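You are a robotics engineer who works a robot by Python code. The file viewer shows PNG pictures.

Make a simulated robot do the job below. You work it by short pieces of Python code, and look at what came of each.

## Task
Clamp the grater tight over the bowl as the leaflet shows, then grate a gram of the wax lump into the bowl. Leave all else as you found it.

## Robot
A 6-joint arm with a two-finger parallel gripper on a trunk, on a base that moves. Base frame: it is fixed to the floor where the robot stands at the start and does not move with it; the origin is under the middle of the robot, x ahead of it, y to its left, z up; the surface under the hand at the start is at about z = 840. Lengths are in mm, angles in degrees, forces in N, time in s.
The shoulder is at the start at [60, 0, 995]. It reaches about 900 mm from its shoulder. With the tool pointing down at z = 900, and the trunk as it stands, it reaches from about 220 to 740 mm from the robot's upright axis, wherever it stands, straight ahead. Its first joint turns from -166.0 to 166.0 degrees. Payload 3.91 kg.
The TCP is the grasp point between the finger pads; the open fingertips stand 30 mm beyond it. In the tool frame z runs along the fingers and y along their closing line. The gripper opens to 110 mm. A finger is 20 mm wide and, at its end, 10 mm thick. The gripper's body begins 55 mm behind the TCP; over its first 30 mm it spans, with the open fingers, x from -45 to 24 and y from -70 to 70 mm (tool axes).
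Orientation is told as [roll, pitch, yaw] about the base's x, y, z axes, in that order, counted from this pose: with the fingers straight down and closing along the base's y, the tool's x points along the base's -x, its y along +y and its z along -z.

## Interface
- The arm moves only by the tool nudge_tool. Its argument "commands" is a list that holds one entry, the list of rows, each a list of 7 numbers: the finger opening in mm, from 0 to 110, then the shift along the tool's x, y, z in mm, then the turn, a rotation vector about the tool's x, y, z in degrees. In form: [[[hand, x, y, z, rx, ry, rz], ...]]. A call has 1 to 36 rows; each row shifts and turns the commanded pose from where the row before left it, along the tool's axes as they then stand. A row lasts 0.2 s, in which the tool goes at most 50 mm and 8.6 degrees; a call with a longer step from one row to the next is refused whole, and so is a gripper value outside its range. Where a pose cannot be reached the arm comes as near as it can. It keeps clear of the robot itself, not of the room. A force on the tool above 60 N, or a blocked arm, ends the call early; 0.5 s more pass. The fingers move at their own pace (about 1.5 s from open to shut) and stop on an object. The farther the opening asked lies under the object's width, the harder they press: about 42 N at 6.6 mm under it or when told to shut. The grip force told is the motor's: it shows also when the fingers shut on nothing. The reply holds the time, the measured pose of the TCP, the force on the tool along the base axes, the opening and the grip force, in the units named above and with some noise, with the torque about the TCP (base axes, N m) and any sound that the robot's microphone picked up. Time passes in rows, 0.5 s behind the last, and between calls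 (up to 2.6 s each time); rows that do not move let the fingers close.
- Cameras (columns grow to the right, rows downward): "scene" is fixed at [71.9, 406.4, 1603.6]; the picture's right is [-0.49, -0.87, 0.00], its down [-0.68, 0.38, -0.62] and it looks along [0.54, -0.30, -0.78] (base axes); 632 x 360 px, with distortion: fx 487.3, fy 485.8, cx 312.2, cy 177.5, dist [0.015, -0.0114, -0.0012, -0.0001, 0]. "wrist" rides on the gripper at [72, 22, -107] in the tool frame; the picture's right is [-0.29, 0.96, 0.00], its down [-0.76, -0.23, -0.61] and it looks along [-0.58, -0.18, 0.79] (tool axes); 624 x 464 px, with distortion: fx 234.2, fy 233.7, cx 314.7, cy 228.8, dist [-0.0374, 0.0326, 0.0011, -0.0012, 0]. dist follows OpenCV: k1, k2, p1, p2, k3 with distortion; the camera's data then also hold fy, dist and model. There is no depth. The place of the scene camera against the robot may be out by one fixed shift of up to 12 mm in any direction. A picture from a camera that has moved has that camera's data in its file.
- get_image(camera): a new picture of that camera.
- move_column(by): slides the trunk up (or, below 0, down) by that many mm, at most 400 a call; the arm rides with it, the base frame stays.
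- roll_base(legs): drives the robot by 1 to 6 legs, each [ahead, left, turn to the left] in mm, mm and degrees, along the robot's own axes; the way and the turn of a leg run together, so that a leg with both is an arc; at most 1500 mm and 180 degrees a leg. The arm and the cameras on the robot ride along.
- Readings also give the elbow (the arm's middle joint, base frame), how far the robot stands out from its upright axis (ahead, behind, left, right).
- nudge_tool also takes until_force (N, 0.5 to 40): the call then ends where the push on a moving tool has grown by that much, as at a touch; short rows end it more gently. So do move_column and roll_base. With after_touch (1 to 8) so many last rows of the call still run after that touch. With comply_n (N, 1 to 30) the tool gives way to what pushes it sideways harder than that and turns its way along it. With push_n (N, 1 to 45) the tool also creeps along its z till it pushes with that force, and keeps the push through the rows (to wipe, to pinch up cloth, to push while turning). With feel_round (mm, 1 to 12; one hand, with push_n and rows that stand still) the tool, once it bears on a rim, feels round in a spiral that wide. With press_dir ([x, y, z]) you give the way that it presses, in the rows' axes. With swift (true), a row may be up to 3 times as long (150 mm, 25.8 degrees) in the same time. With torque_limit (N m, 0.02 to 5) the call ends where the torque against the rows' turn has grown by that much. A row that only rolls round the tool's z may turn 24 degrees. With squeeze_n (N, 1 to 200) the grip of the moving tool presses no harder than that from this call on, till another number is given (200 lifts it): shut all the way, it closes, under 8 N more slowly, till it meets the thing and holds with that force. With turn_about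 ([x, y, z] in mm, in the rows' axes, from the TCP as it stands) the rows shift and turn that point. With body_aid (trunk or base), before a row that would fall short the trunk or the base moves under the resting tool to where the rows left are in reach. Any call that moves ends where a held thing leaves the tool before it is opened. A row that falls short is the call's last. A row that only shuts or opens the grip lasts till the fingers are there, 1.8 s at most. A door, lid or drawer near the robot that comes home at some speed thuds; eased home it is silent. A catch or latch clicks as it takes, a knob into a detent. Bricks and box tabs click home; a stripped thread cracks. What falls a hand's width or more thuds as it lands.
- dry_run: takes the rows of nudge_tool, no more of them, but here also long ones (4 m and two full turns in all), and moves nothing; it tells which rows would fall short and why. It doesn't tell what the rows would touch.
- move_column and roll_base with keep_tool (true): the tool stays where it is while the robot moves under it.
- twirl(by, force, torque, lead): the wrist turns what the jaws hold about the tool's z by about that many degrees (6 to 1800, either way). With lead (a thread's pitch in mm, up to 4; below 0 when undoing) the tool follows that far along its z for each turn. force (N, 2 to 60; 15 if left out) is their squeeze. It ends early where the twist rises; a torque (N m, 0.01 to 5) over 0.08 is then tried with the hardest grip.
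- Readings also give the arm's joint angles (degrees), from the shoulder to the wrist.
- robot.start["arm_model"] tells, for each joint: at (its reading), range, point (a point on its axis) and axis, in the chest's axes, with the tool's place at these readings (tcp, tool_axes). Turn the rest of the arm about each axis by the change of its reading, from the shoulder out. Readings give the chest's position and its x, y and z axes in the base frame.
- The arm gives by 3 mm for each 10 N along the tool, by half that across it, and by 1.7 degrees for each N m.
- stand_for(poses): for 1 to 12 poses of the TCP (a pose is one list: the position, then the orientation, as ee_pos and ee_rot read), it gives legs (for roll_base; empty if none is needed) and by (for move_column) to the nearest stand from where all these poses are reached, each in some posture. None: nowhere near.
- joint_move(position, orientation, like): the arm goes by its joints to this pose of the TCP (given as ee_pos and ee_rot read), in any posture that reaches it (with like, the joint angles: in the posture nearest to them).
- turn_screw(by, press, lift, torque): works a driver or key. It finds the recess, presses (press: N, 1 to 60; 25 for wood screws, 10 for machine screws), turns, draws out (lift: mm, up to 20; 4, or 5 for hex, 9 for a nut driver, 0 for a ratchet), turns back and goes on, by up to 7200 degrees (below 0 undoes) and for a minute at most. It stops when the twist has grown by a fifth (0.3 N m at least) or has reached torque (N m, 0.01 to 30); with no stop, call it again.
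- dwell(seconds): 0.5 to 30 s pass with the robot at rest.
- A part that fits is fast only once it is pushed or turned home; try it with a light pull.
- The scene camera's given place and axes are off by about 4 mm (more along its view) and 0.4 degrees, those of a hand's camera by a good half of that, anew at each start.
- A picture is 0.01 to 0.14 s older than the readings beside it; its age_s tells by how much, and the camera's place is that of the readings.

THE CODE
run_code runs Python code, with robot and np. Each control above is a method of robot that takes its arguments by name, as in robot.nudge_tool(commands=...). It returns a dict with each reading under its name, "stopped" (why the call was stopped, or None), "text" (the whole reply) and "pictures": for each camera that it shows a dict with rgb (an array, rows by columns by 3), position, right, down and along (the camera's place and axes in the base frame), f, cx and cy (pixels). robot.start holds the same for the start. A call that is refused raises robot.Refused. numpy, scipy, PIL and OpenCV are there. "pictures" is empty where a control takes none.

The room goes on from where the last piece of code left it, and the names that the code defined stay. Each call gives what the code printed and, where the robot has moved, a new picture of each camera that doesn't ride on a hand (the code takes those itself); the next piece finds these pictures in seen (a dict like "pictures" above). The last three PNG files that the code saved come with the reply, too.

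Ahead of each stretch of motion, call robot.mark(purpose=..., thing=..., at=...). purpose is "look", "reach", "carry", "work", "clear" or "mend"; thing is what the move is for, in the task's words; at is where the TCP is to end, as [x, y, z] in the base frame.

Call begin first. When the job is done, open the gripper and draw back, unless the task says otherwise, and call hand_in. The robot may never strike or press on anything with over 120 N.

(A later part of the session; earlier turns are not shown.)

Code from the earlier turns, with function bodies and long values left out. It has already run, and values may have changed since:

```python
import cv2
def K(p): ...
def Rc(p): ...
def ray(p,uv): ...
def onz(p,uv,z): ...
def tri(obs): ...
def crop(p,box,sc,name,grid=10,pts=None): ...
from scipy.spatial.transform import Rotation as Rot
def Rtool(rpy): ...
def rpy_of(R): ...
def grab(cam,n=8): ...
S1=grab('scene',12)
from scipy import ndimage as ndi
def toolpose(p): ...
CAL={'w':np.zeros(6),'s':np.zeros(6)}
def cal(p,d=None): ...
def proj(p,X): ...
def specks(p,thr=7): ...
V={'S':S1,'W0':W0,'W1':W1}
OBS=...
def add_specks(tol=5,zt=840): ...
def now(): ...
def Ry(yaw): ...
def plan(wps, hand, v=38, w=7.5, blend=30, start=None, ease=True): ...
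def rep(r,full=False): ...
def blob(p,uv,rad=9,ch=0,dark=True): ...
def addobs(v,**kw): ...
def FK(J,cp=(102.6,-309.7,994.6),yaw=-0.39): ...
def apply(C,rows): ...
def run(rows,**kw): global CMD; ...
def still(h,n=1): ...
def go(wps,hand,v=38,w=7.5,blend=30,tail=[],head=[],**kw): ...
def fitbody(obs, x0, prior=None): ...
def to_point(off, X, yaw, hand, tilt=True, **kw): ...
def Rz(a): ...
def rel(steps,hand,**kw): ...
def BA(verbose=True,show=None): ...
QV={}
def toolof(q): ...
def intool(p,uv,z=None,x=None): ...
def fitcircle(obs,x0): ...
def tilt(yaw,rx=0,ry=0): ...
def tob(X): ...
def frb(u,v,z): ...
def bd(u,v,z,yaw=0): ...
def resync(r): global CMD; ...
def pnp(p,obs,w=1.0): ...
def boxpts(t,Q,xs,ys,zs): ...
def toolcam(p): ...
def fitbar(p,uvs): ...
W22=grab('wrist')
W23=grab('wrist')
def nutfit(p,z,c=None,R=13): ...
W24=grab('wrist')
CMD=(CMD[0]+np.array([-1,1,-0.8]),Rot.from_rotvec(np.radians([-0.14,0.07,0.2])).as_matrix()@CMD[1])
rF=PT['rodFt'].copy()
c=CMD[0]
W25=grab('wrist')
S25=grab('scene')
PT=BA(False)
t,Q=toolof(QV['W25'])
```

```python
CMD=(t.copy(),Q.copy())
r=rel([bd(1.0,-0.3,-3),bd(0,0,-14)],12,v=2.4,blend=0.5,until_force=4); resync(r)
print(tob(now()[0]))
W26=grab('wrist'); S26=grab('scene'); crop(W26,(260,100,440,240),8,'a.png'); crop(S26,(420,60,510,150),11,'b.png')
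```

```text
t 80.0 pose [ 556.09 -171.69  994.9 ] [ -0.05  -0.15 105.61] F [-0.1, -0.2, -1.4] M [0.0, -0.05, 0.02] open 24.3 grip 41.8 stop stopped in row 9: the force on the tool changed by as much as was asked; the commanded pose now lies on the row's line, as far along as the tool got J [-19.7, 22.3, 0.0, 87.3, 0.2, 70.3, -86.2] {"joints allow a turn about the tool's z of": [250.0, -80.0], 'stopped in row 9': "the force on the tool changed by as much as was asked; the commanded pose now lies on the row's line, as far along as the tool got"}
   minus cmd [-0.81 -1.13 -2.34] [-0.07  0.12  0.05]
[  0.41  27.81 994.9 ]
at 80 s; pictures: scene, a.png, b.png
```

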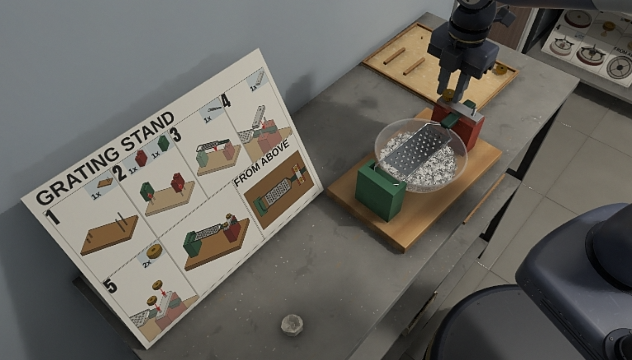

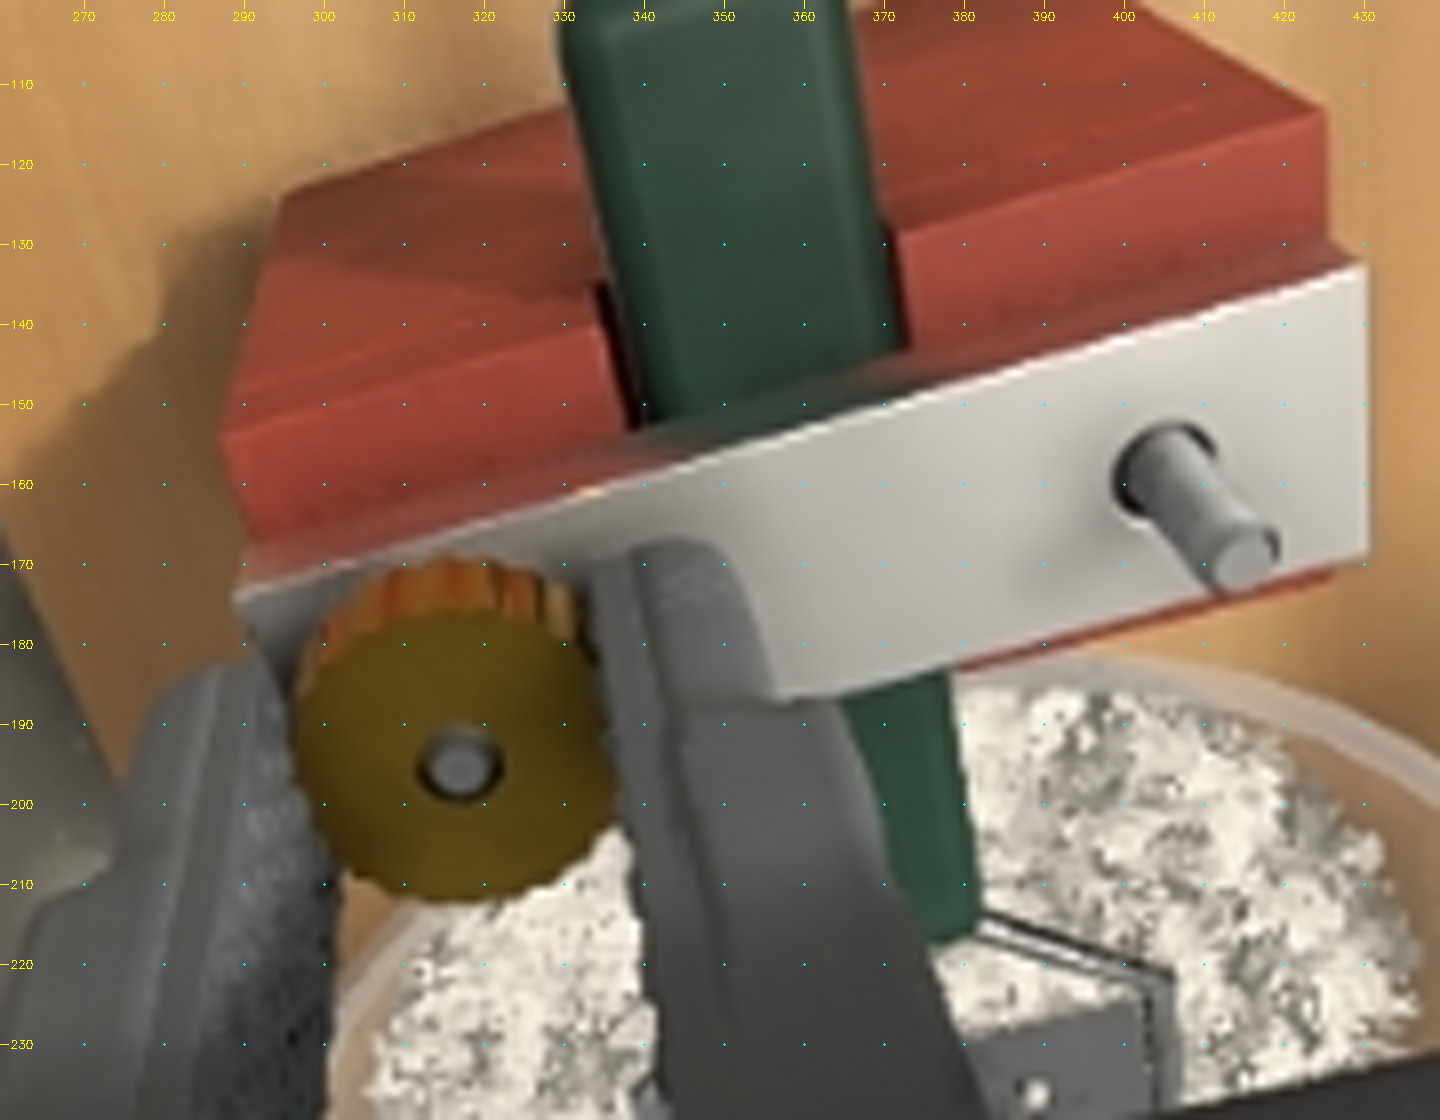

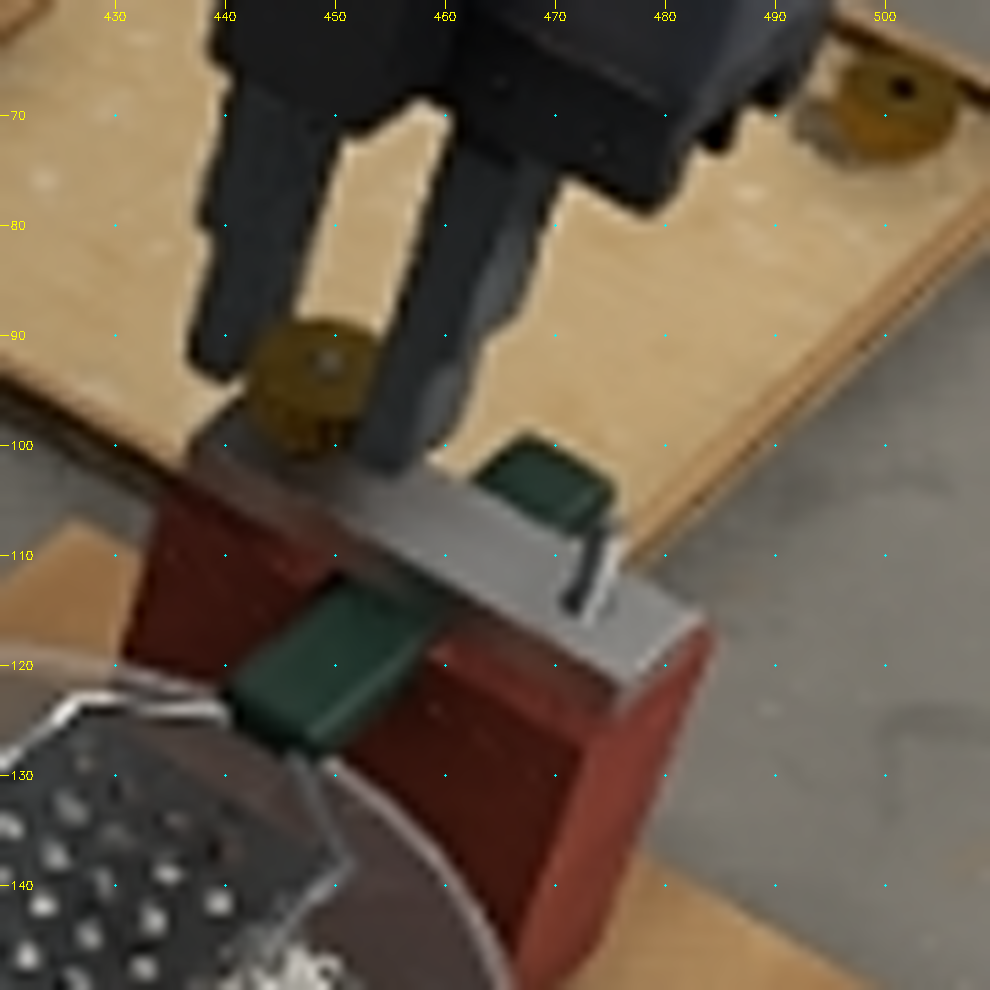

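```python
def shift(A,Bb,uv,h=9):
    x,y=int(uv[0]),int(uv[1]); a=cv2.cvtColor(A['rgb'],cv2.COLOR_RGB2GRAY); b=cv2.cvtColor(Bb['rgb'],cv2.COLOR_RGB2GRAY)
    fa=A['rgb'].astype(np.float32); fb=Bb['rgb'].astype(np.float32)
    ca=(fa[...,0]-fa[...,2])/(fa.sum(2)+10); cb=(fb[...,0]-fb[...,2])/(fb.sum(2)+10)
    M=np.float32([[1,0,4],[0,1,4]])
    try: _,M=cv2.findTransformECC(ca[y-h:y+h,x-h:x+h],cb[y-h-4:y+h+4,x-h-4:x+h+4],M,cv2.MOTION_TRANSLATION,(3,60,1e-5),None,3)
    except cv2.error: return None
    return M[:,2]-4
def boardshift(A,Bb): print([shift(A,Bb,uv) for uv in [(500,151),(404,247),(426,108),(520,72)]])
boardshift(S25,S26); boardshift(S1,S25)
for z in (17,18,19,20): print(z,intool(W26,(414.9,170.1),z=z),intool(W26,(316.8,195.6),z=z),np.linalg.norm(intool(W26,(414.9,170.1),z=z)-intool(W26,(316.8,195.6),z=z)))
print(r['text'])
```

```text
[array([0.31, 0.18], dtype=float32), array([ 0.02, -0.06], dtype=float32), array([0.13, 0.21], dtype=float32), array([ 0.07, -0.02], dtype=float32)]
[array([-0.1 , -0.07], dtype=float32), array([-0.  , -0.04], dtype=float32), array([-2.22, -0.71], dtype=float32), array([ 0.04, -0.04], dtype=float32)]
17 [ 1.66 57.44 17.  ] [ 1.89  0.38 17.  ] 57.06821626641542
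18 [ 1.12 57.75 18.  ] [ 1.35  0.22 18.  ] 57.532979417547345
19 [ 0.58 58.06 19.  ] [ 0.8   0.06 19.  ] 57.997742568679286
20 [ 0.03 58.37 20.  ] [ 0.26 -0.09 20.  ] 58.46250571981122
clock: 80.0
ee_pos: [557.0, -170.4, 997.3]
ee_rot: [-0.1, 0.0, 105.5]
contact_force: [-0.1, -0.2, -1.4]
moment: [0.0, -0.05, 0.02]
opening: 24.3
grasp_force: 41.8
joint angles: [-19.7, 22.3, 0.0, 87.3, 0.2, 70.3, -86.2]
elbow: [268.0, -274.1, 1340.3]
joints allow a turn about the tool's z of: [250.0, -80.0]
trunk travel left (down, up): [-435.0, 155.0]
robot x, y, heading: [103.1, -310.2, -0.3]
stands out: [514.0, 296.0, 296.0, 296.0]
chest position: [103.4, -309.6, 994.2]
chest axes: [[1.0, -0.0068, -0.0006], [0.0068, 1.0, -0.0008], [0.0006, 0.0008, 1.0]]
stopped in row 9: the force on the tool changed by as much as was asked; the commanded pose now lies on the row's line, as far along as the tool got
at 80 s; pictures: none, as the robot has not moved
```

```python
robot.mark(purpose='work',thing='first nut, screw it down',at=[float(rF[0]),float(rF[1]),989])
rows=still(12,2)+[[12,0,0,0,0,0,a] for a in [6,12,18,18,18,18,18,18,18,18,12,6]]
try: r=run(rows,push_n=4,turn_about=[0.6,0.05,20],torque_limit=0.2)
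except robot.Refused as e: print(e)
print(r['text'])
W27=grab('wrist'); S27=grab('scene'); crop(W27,(200,110,400,260),7,'a.png'); crop(S27,(420,60,510,150),11,'b.png'); boardshift(S25,S27)
```

```text
t 83.2 pose [ 556.57 -171.52  995.86] [  0.2    0.06 -74.45] F [1.7, 2.9, 3.0] M [0.01, 0.09, 0.04] open 24.3 grip 42.4 stop None J [-19.8, 22.3, 0.0, 87.4, 0.1, 70.1, 93.8] {"joints allow a turn about the tool's z of": [70.0, -260.0]}
   minus cmd [-0.32 -0.96 -0.24] [-0.12 -0.05 -0.01]
clock: 83.2
ee_pos: [556.2, -171.4, 996.4]
ee_rot: [0.1, 0.1, -74.5]
contact_force: [1.7, 2.9, 3.0]
moment: [0.01, 0.09, 0.04]
opening: 24.3
grasp_force: 42.4
joint angles: [-19.8, 22.3, 0.0, 87.4, 0.1, 70.1, 93.8]
elbow: [268.0, -274.1, 1340.3]
joints allow a turn about the tool's z of: [70.0, -260.0]
trunk travel left (down, up): [-435.0, 155.0]
robot x, y, heading: [103.2, -310.2, -0.3]
stands out: [513.0, 296.0, 296.0, 296.0]
chest position: [103.3, -309.5, 994.3]
chest axes: [[1.0, -0.0068, -0.0004], [0.0068, 1.0, -0.0009], [0.0004, 0.0009, 1.0]]
[array([0.3 , 0.18], dtype=float32), array([-0.03, -0.03], dtype=float32), array([0.12, 0.25], dtype=float32), array([ 0.05, -0.03], dtype=float32)]
at 83 s; pictures: scene, a.png, b.png
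```

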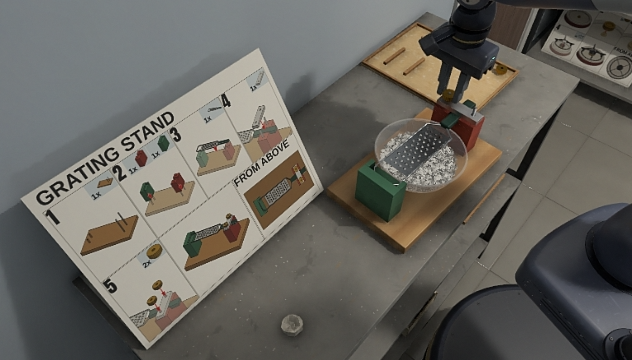

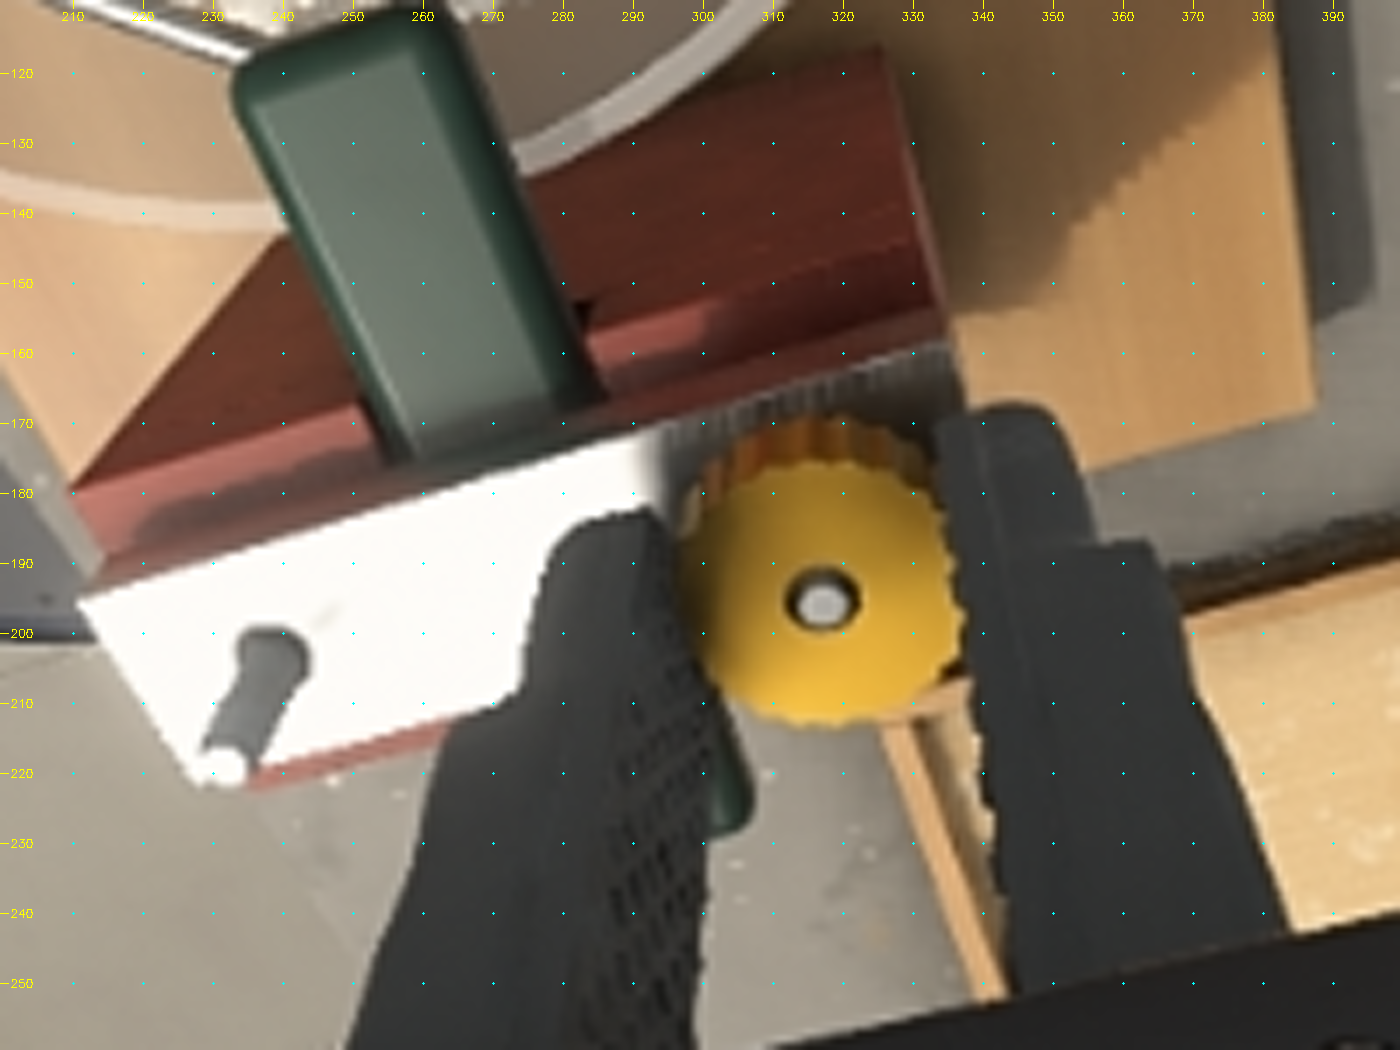

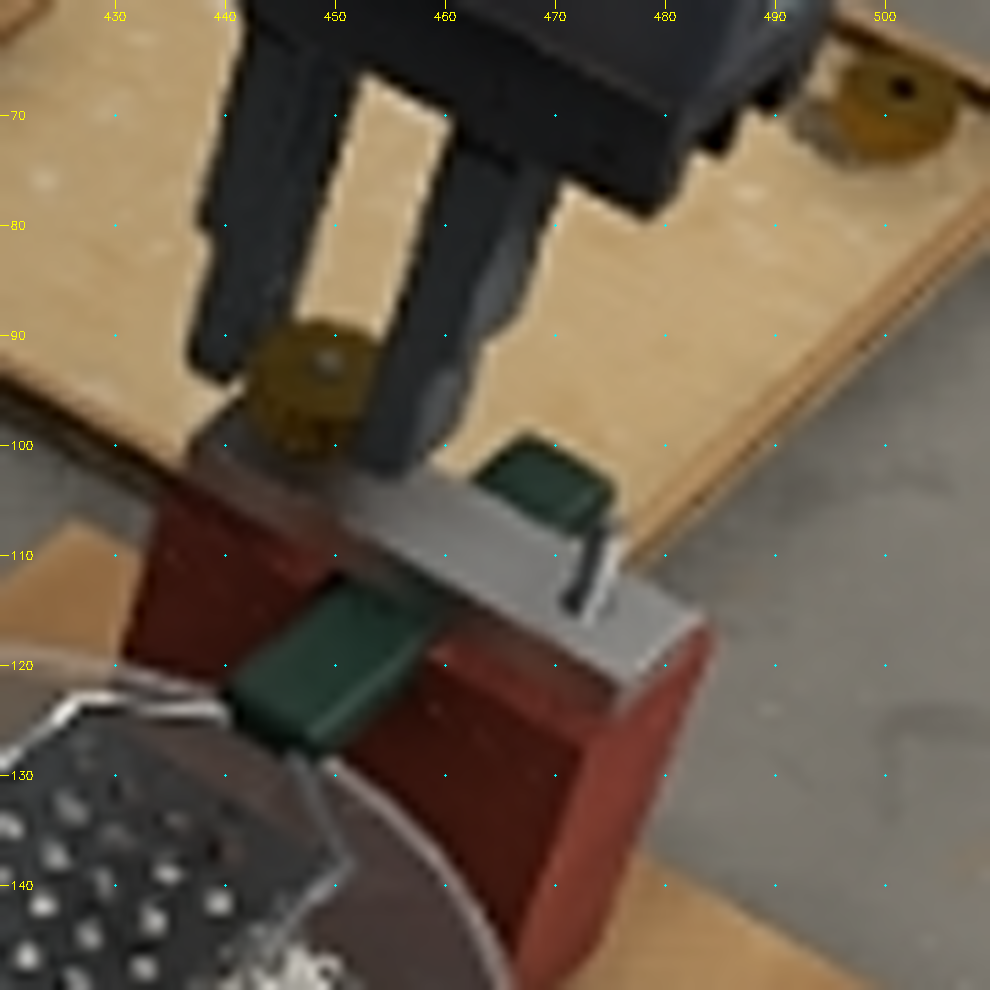

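```python
r=rel([(0.15,0.7,0.5)],12)
r=rep(robot.twirl(by=1080,force=15,lead=1.0),True)
W28=grab('wrist'); S28=grab('scene'); crop(W28,(200,110,440,260),6,'a.png'); crop(S28,(420,60,510,150),11,'b.png'); boardshift(S25,S28)
```

```text
t 83.5 pose [ 556.69 -171.86  995.53] [  0.17  -0.07 -74.45] F [-0.9, -0.4, 3.5] M [0.01, 0.03, 0.04] open 24.3 grip 42.6 stop None J [-19.8, 22.3, 0.0, 87.3, 0.1, 70.2, 93.9] {"joints allow a turn about the tool's z of": [70.0, -260.0]}
   minus cmd [-0.36 -2.   -1.07] [-0.25 -0.06 -0.01]
clock: 128.1
ee_pos: [557.1, -172.1, 993.4]
ee_rot: [0.4, -0.4, -74.8]
contact_force: [-0.3, 0.2, 0.4]
mean force: [-0.42, -0.21, -0.7]
moment: [0.0, 0.02, -0.02]
opening: 38.8
grasp_force: 0.1
joint angles: [-20.0, 22.3, 0.0, 87.9, -0.6, 69.3, 94.7]
elbow: [265.8, -274.8, 1344.8]
trunk travel left (down, up): [-435.0, 155.0]
robot x, y, heading: [103.2, -310.2, -0.3]
stands out: [513.0, 296.0, 296.0, 296.0]
chest position: [103.4, -309.7, 994.3]
chest axes: [[1.0, -0.0068, -0.0005], [0.0068, 1.0, -0.0007], [0.0005, 0.0007, 1.0]]
fingers rolled: 1080.0
strokes: 7
t 128.1 pose [ 556.13 -172.05  993.25] [  0.5   -0.5  -74.87] F [-0.3, 0.2, 0.4] M [0.0, 0.02, -0.02] open 38.8 grip 0.1 stop None J [-20.0, 22.3, 0.0, 87.9, -0.6, 69.3, 94.7] {'mean force': [-0.42, -0.21, -0.7], 'fingers rolled': 1080.0, 'strokes': 7}
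[array([0.31, 0.16], dtype=float32), array([-0.01, -0.04], dtype=float32), array([0.1 , 0.23], dtype=float32), array([ 0.04, -0.03], dtype=float32)]
at 128 s; pictures: scene, a.png, b.png
```

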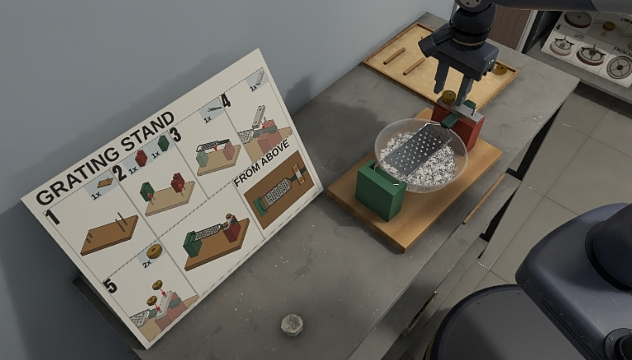

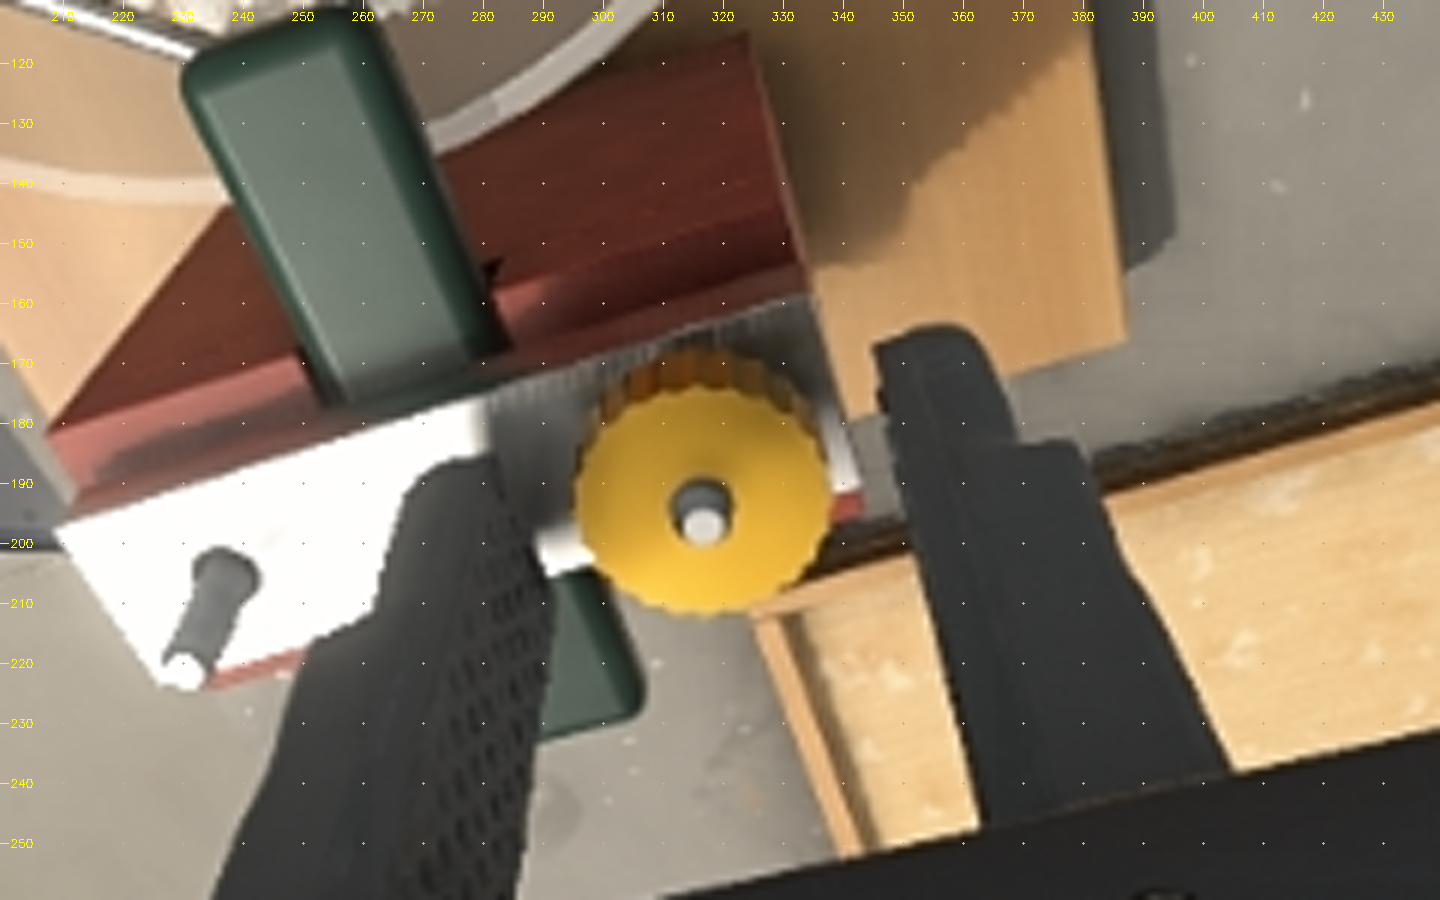

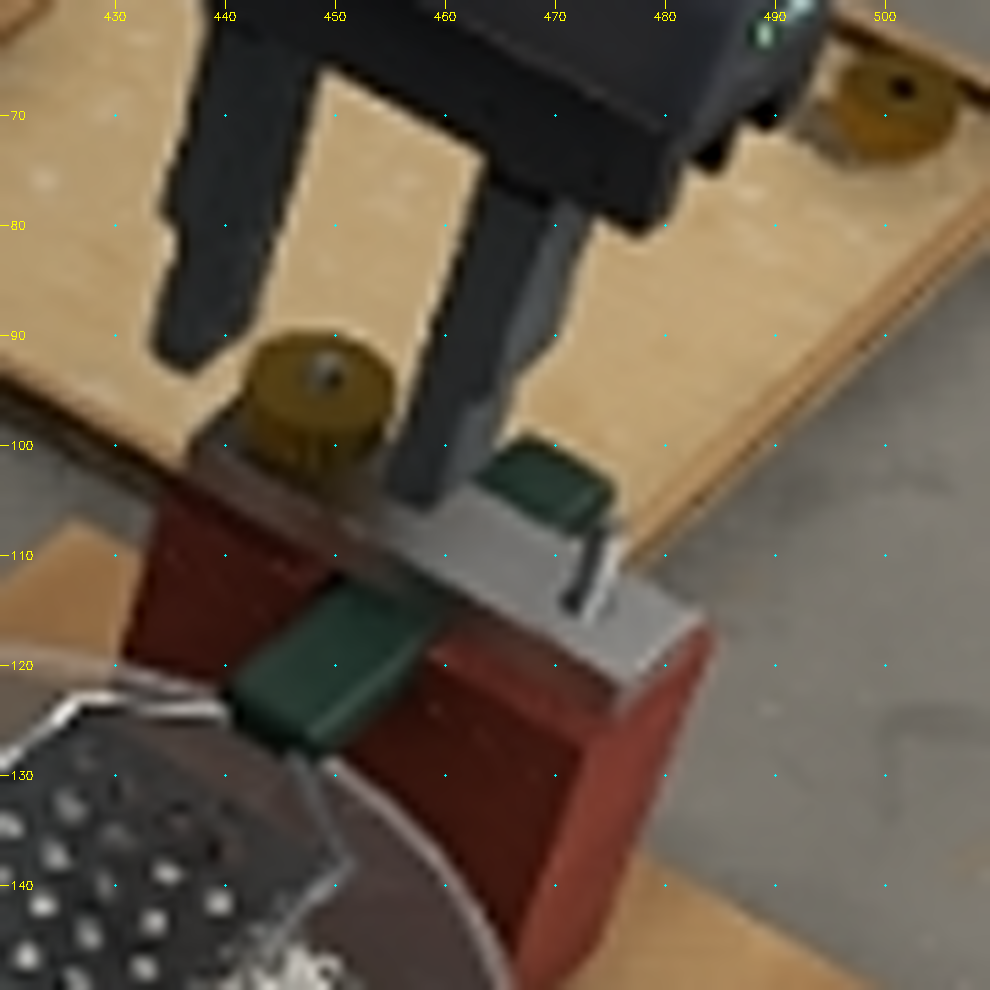

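```python
r=rep(robot.twirl(by=1800,force=15,lead=1.0),True)
W29=grab('wrist'); S29=grab('scene'); crop(W29,(200,110,440,260),6,'a.png'); crop(S29,(420,60,510,150),11,'b.png'); boardshift(S25,S29)
```

```text
clock: 153.8
ee_pos: [557.1, -171.7, 993.9]
ee_rot: [-0.5, -0.1, 61.5]
contact_force: [-0.5, -0.4, 0.4]
mean force: [0.09, 0.08, -0.21]
moment: [-0.04, -0.01, 0.01]
opening: 39.0
grasp_force: 0.0
joint angles: [-20.0, 22.3, 0.0, 87.7, -0.3, 69.5, -41.7]
elbow: [265.8, -274.8, 1344.8]
trunk travel left (down, up): [-435.0, 155.0]
robot x, y, heading: [103.2, -310.2, -0.3]
stands out: [513.0, 296.0, 296.0, 296.0]
chest position: [103.4, -309.7, 994.3]
chest axes: [[1.0, -0.0068, -0.0005], [0.0068, 1.0, -0.0007], [0.0005, 0.0007, 1.0]]
fingers rolled: 224.0
strokes: 5
stopped: it turns too hard, or the strokes slip, at about 0.43 N m
t 153.8 pose [ 556.6  -171.49  993.95] [-0.48 -0.13 61.41] F [-0.5, -0.4, 0.4] M [-0.04, -0.01, 0.01] open 39.0 grip 0.0 stop it turns too hard, or the strokes slip, at about 0.43 N m J [-20.0, 22.3, 0.0, 87.7, -0.3, 69.5, -41.7] {'mean force': [0.09, 0.08, -0.21], 'fingers rolled': 224.0, 'strokes': 5}
[array([0.33, 0.17], dtype=float32), array([ 0.01, -0.05], dtype=float32), array([0.1 , 0.23], dtype=float32), array([ 0.05, -0.04], dtype=float32)]
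at 154 s; pictures: scene, a.png, b.png
```

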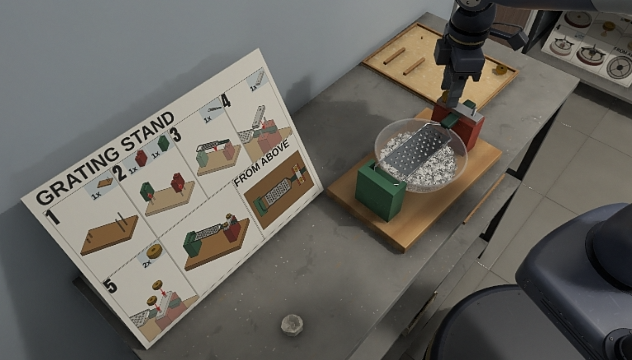

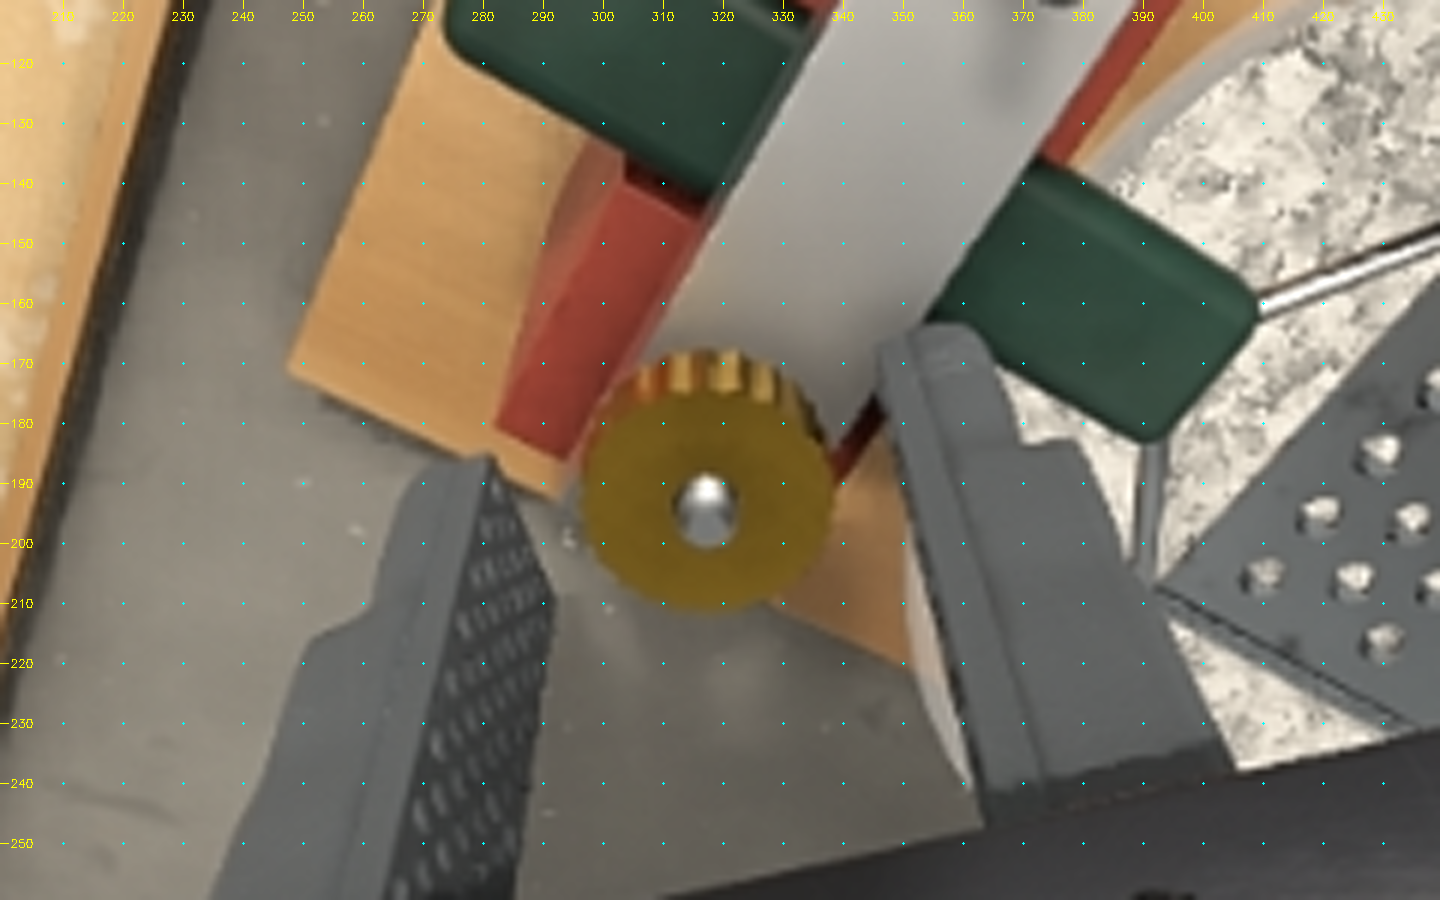

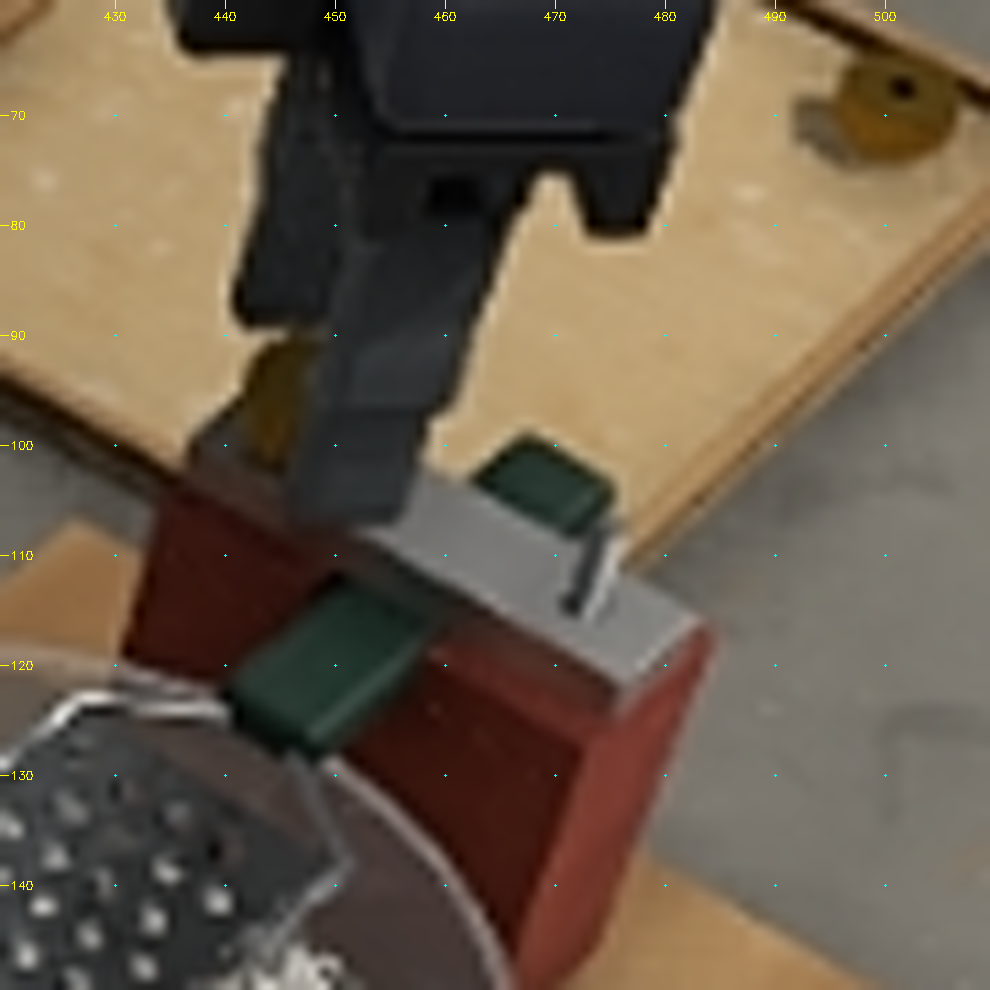

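```python
crop(W29,(270,50,420,220),7,'a.png'); crop(S28,(432,84,462,110),36,'b.png',5); crop(W29,(290,160,345,215),20,'c.png',5)
a=intool(W24,(317,175.7),z=19.6); print(a,intool(W24,(317,169),x=a[0]))
# bar top from its 90 mm length in W26, rod top at z=19
for z in (33,34,35,36,37): print(z,np.linalg.norm(intool(W26,(288.3,174),z=z)-intool(W26,(430.3,132.7),z=z)),intool(W26,(405.3,158.3),z=z),np.linalg.norm(intool(W26,(286.7,153.5),z=z+12)-intool(W26,(425.3,113),z=z+12)))
```

```text
[12.97  3.83 19.6 ] [12.97  3.9  29.16]
33 86.86337109447979 [ 2.55 57.09 33.  ] 87.47820167018992
34 87.48923347544871 [ 2.07 57.36 34.  ] 88.05833473873788
35 88.11509585641764 [ 1.6  57.63 35.  ] 88.63846780728585
36 88.74095823738656 [ 1.13 57.9  36.  ] 89.21860087583383
37 89.36682061835549 [ 0.65 58.17 37.  ] 89.79873394438181
at 154 s; pictures: a.png, b.png, c.png
```

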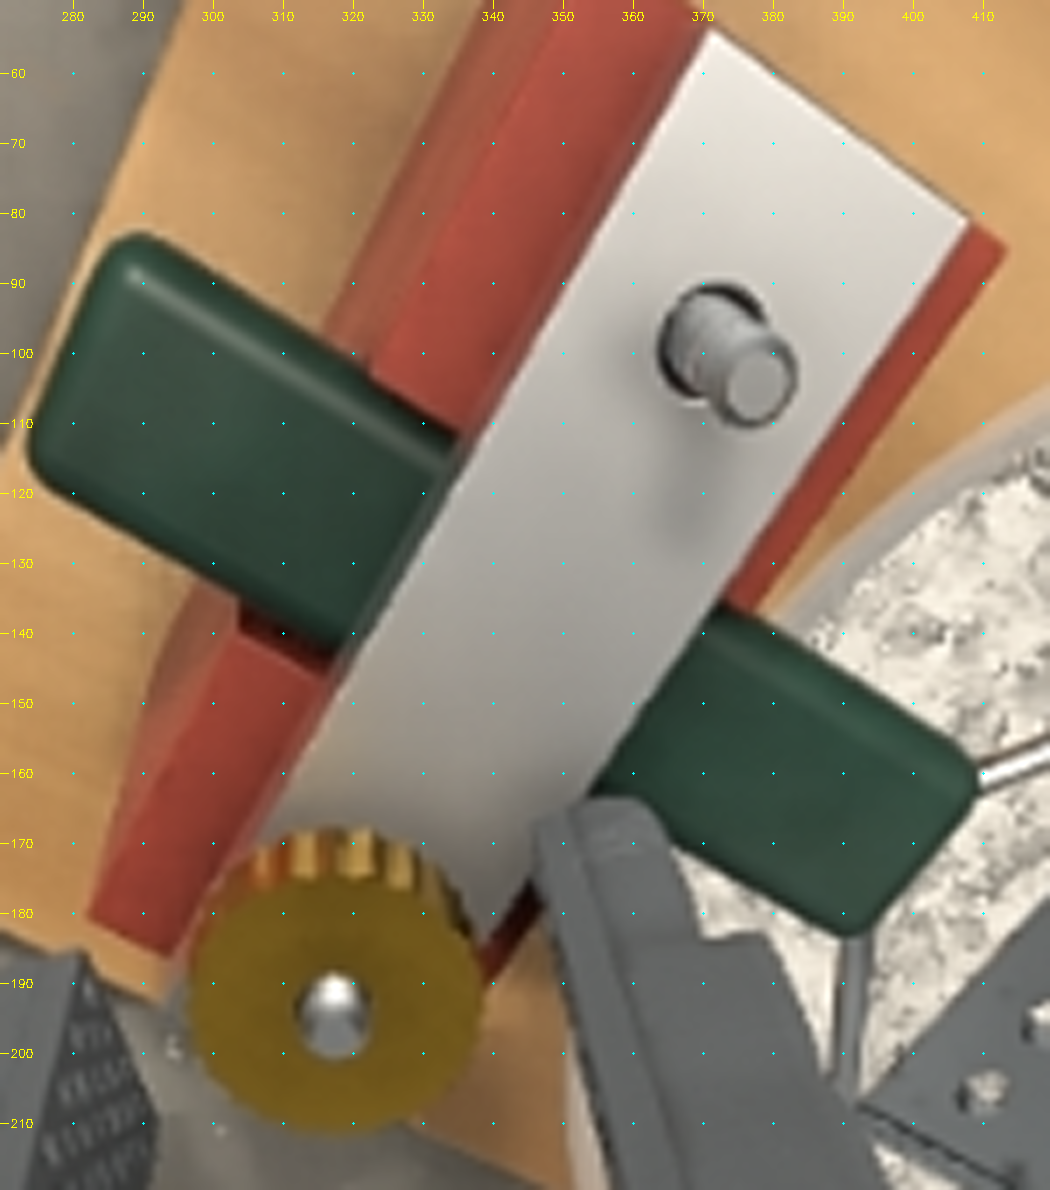

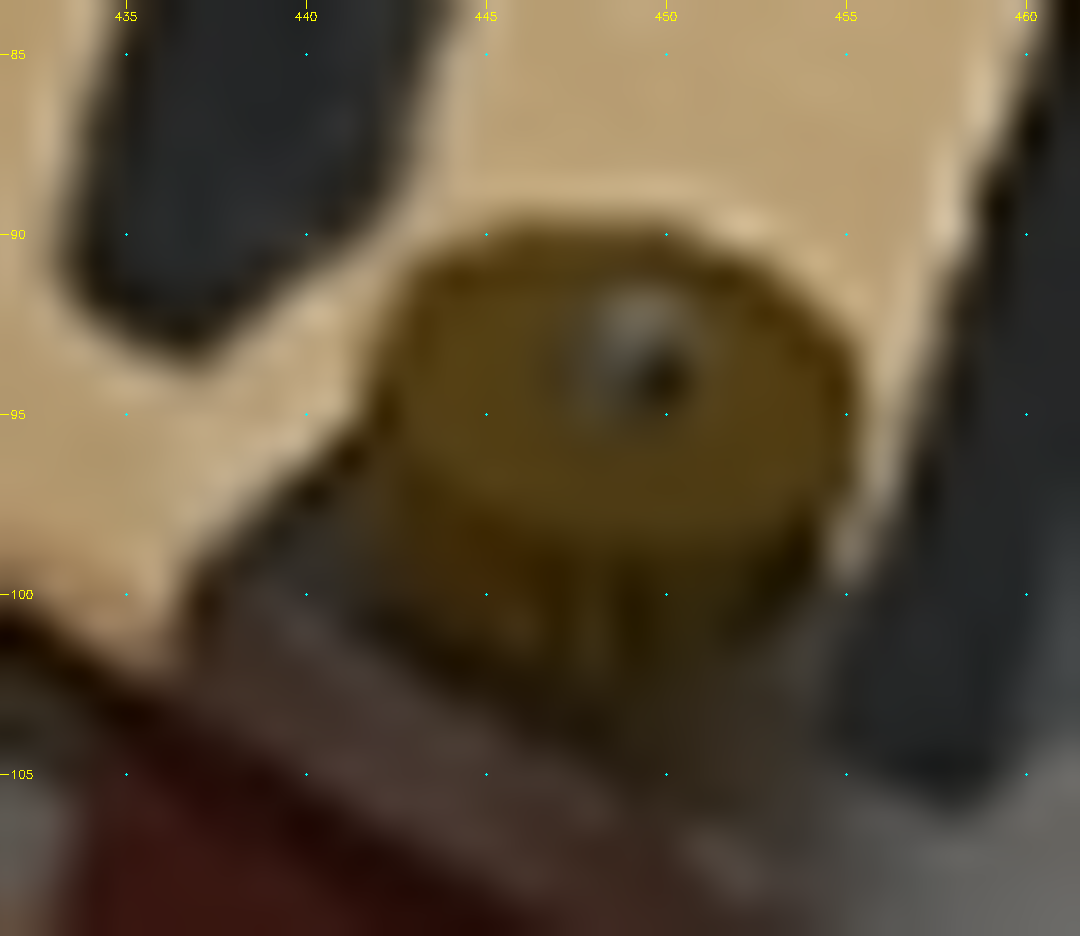

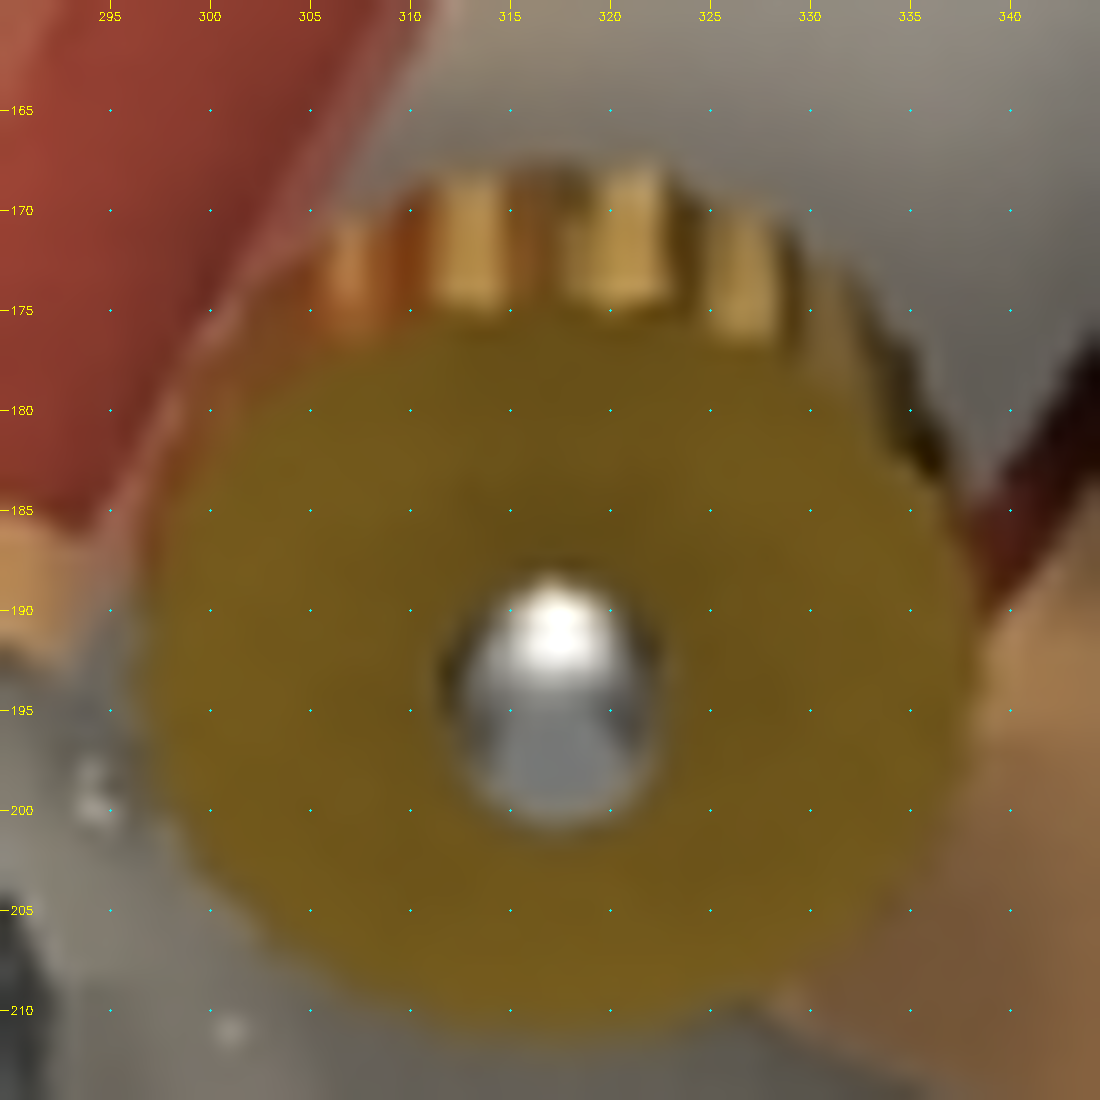

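```python
CMD=now()
r=run(still(10,1)+[[10,0,0,0,0,0,a] for a in [1.5,2,2,1.5]]+still(10,2),torque_limit=0.65,squeeze_n=200)
print(r['text'])
W30=grab('wrist'); S30=grab('scene'); crop(W30,(270,50,420,220),7,'a.png'); crop(W30,(290,160,345,215),20,'c.png',5); boardshift(S25,S30)
```

```text
t 156.6 pose [ 556.2  -172.07  993.79] [-0.62 -0.19 54.98] F [-1.3, -3.6, 1.1] M [0.08, 0.07, 0.14] open 24.5 grip 42.5 stop None J [-20.0, 22.3, 0.0, 87.8, -0.3, 69.4, -35.1] {'mean force': [-1.51, -2.39, 1.21], "joints allow a turn about the tool's z of": [200.0, -130.0]}
   minus cmd [-0.39 -0.58 -0.16] [-0.09 -0.14  0.58]
clock: 156.6
ee_pos: [556.8, -171.7, 993.4]
ee_rot: [-0.5, -0.1, 55.0]
contact_force: [-1.3, -3.6, 1.1]
mean force: [-1.51, -2.39, 1.21]
moment: [0.08, 0.07, 0.14]
opening: 24.5
grasp_force: 42.5
joint angles: [-20.0, 22.3, 0.0, 87.8, -0.3, 69.4, -35.1]
elbow: [265.8, -274.8, 1344.8]
joints allow a turn about the tool's z of: [200.0, -130.0]
trunk travel left (down, up): [-435.0, 155.0]
robot x, y, heading: [103.2, -310.2, -0.3]
stands out: [512.0, 296.0, 296.0, 296.0]
chest position: [103.2, -309.9, 994.2]
chest axes: [[1.0, -0.0068, -0.0003], [0.0068, 1.0, -0.0005], [0.0004, 0.0005, 1.0]]
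[array([0.34, 0.17], dtype=float32), array([-0.06,  0.04], dtype=float32), array([0.12, 0.22], dtype=float32), array([ 0.04, -0.04], dtype=float32)]
at 157 s; pictures: scene, a.png, c.png
```

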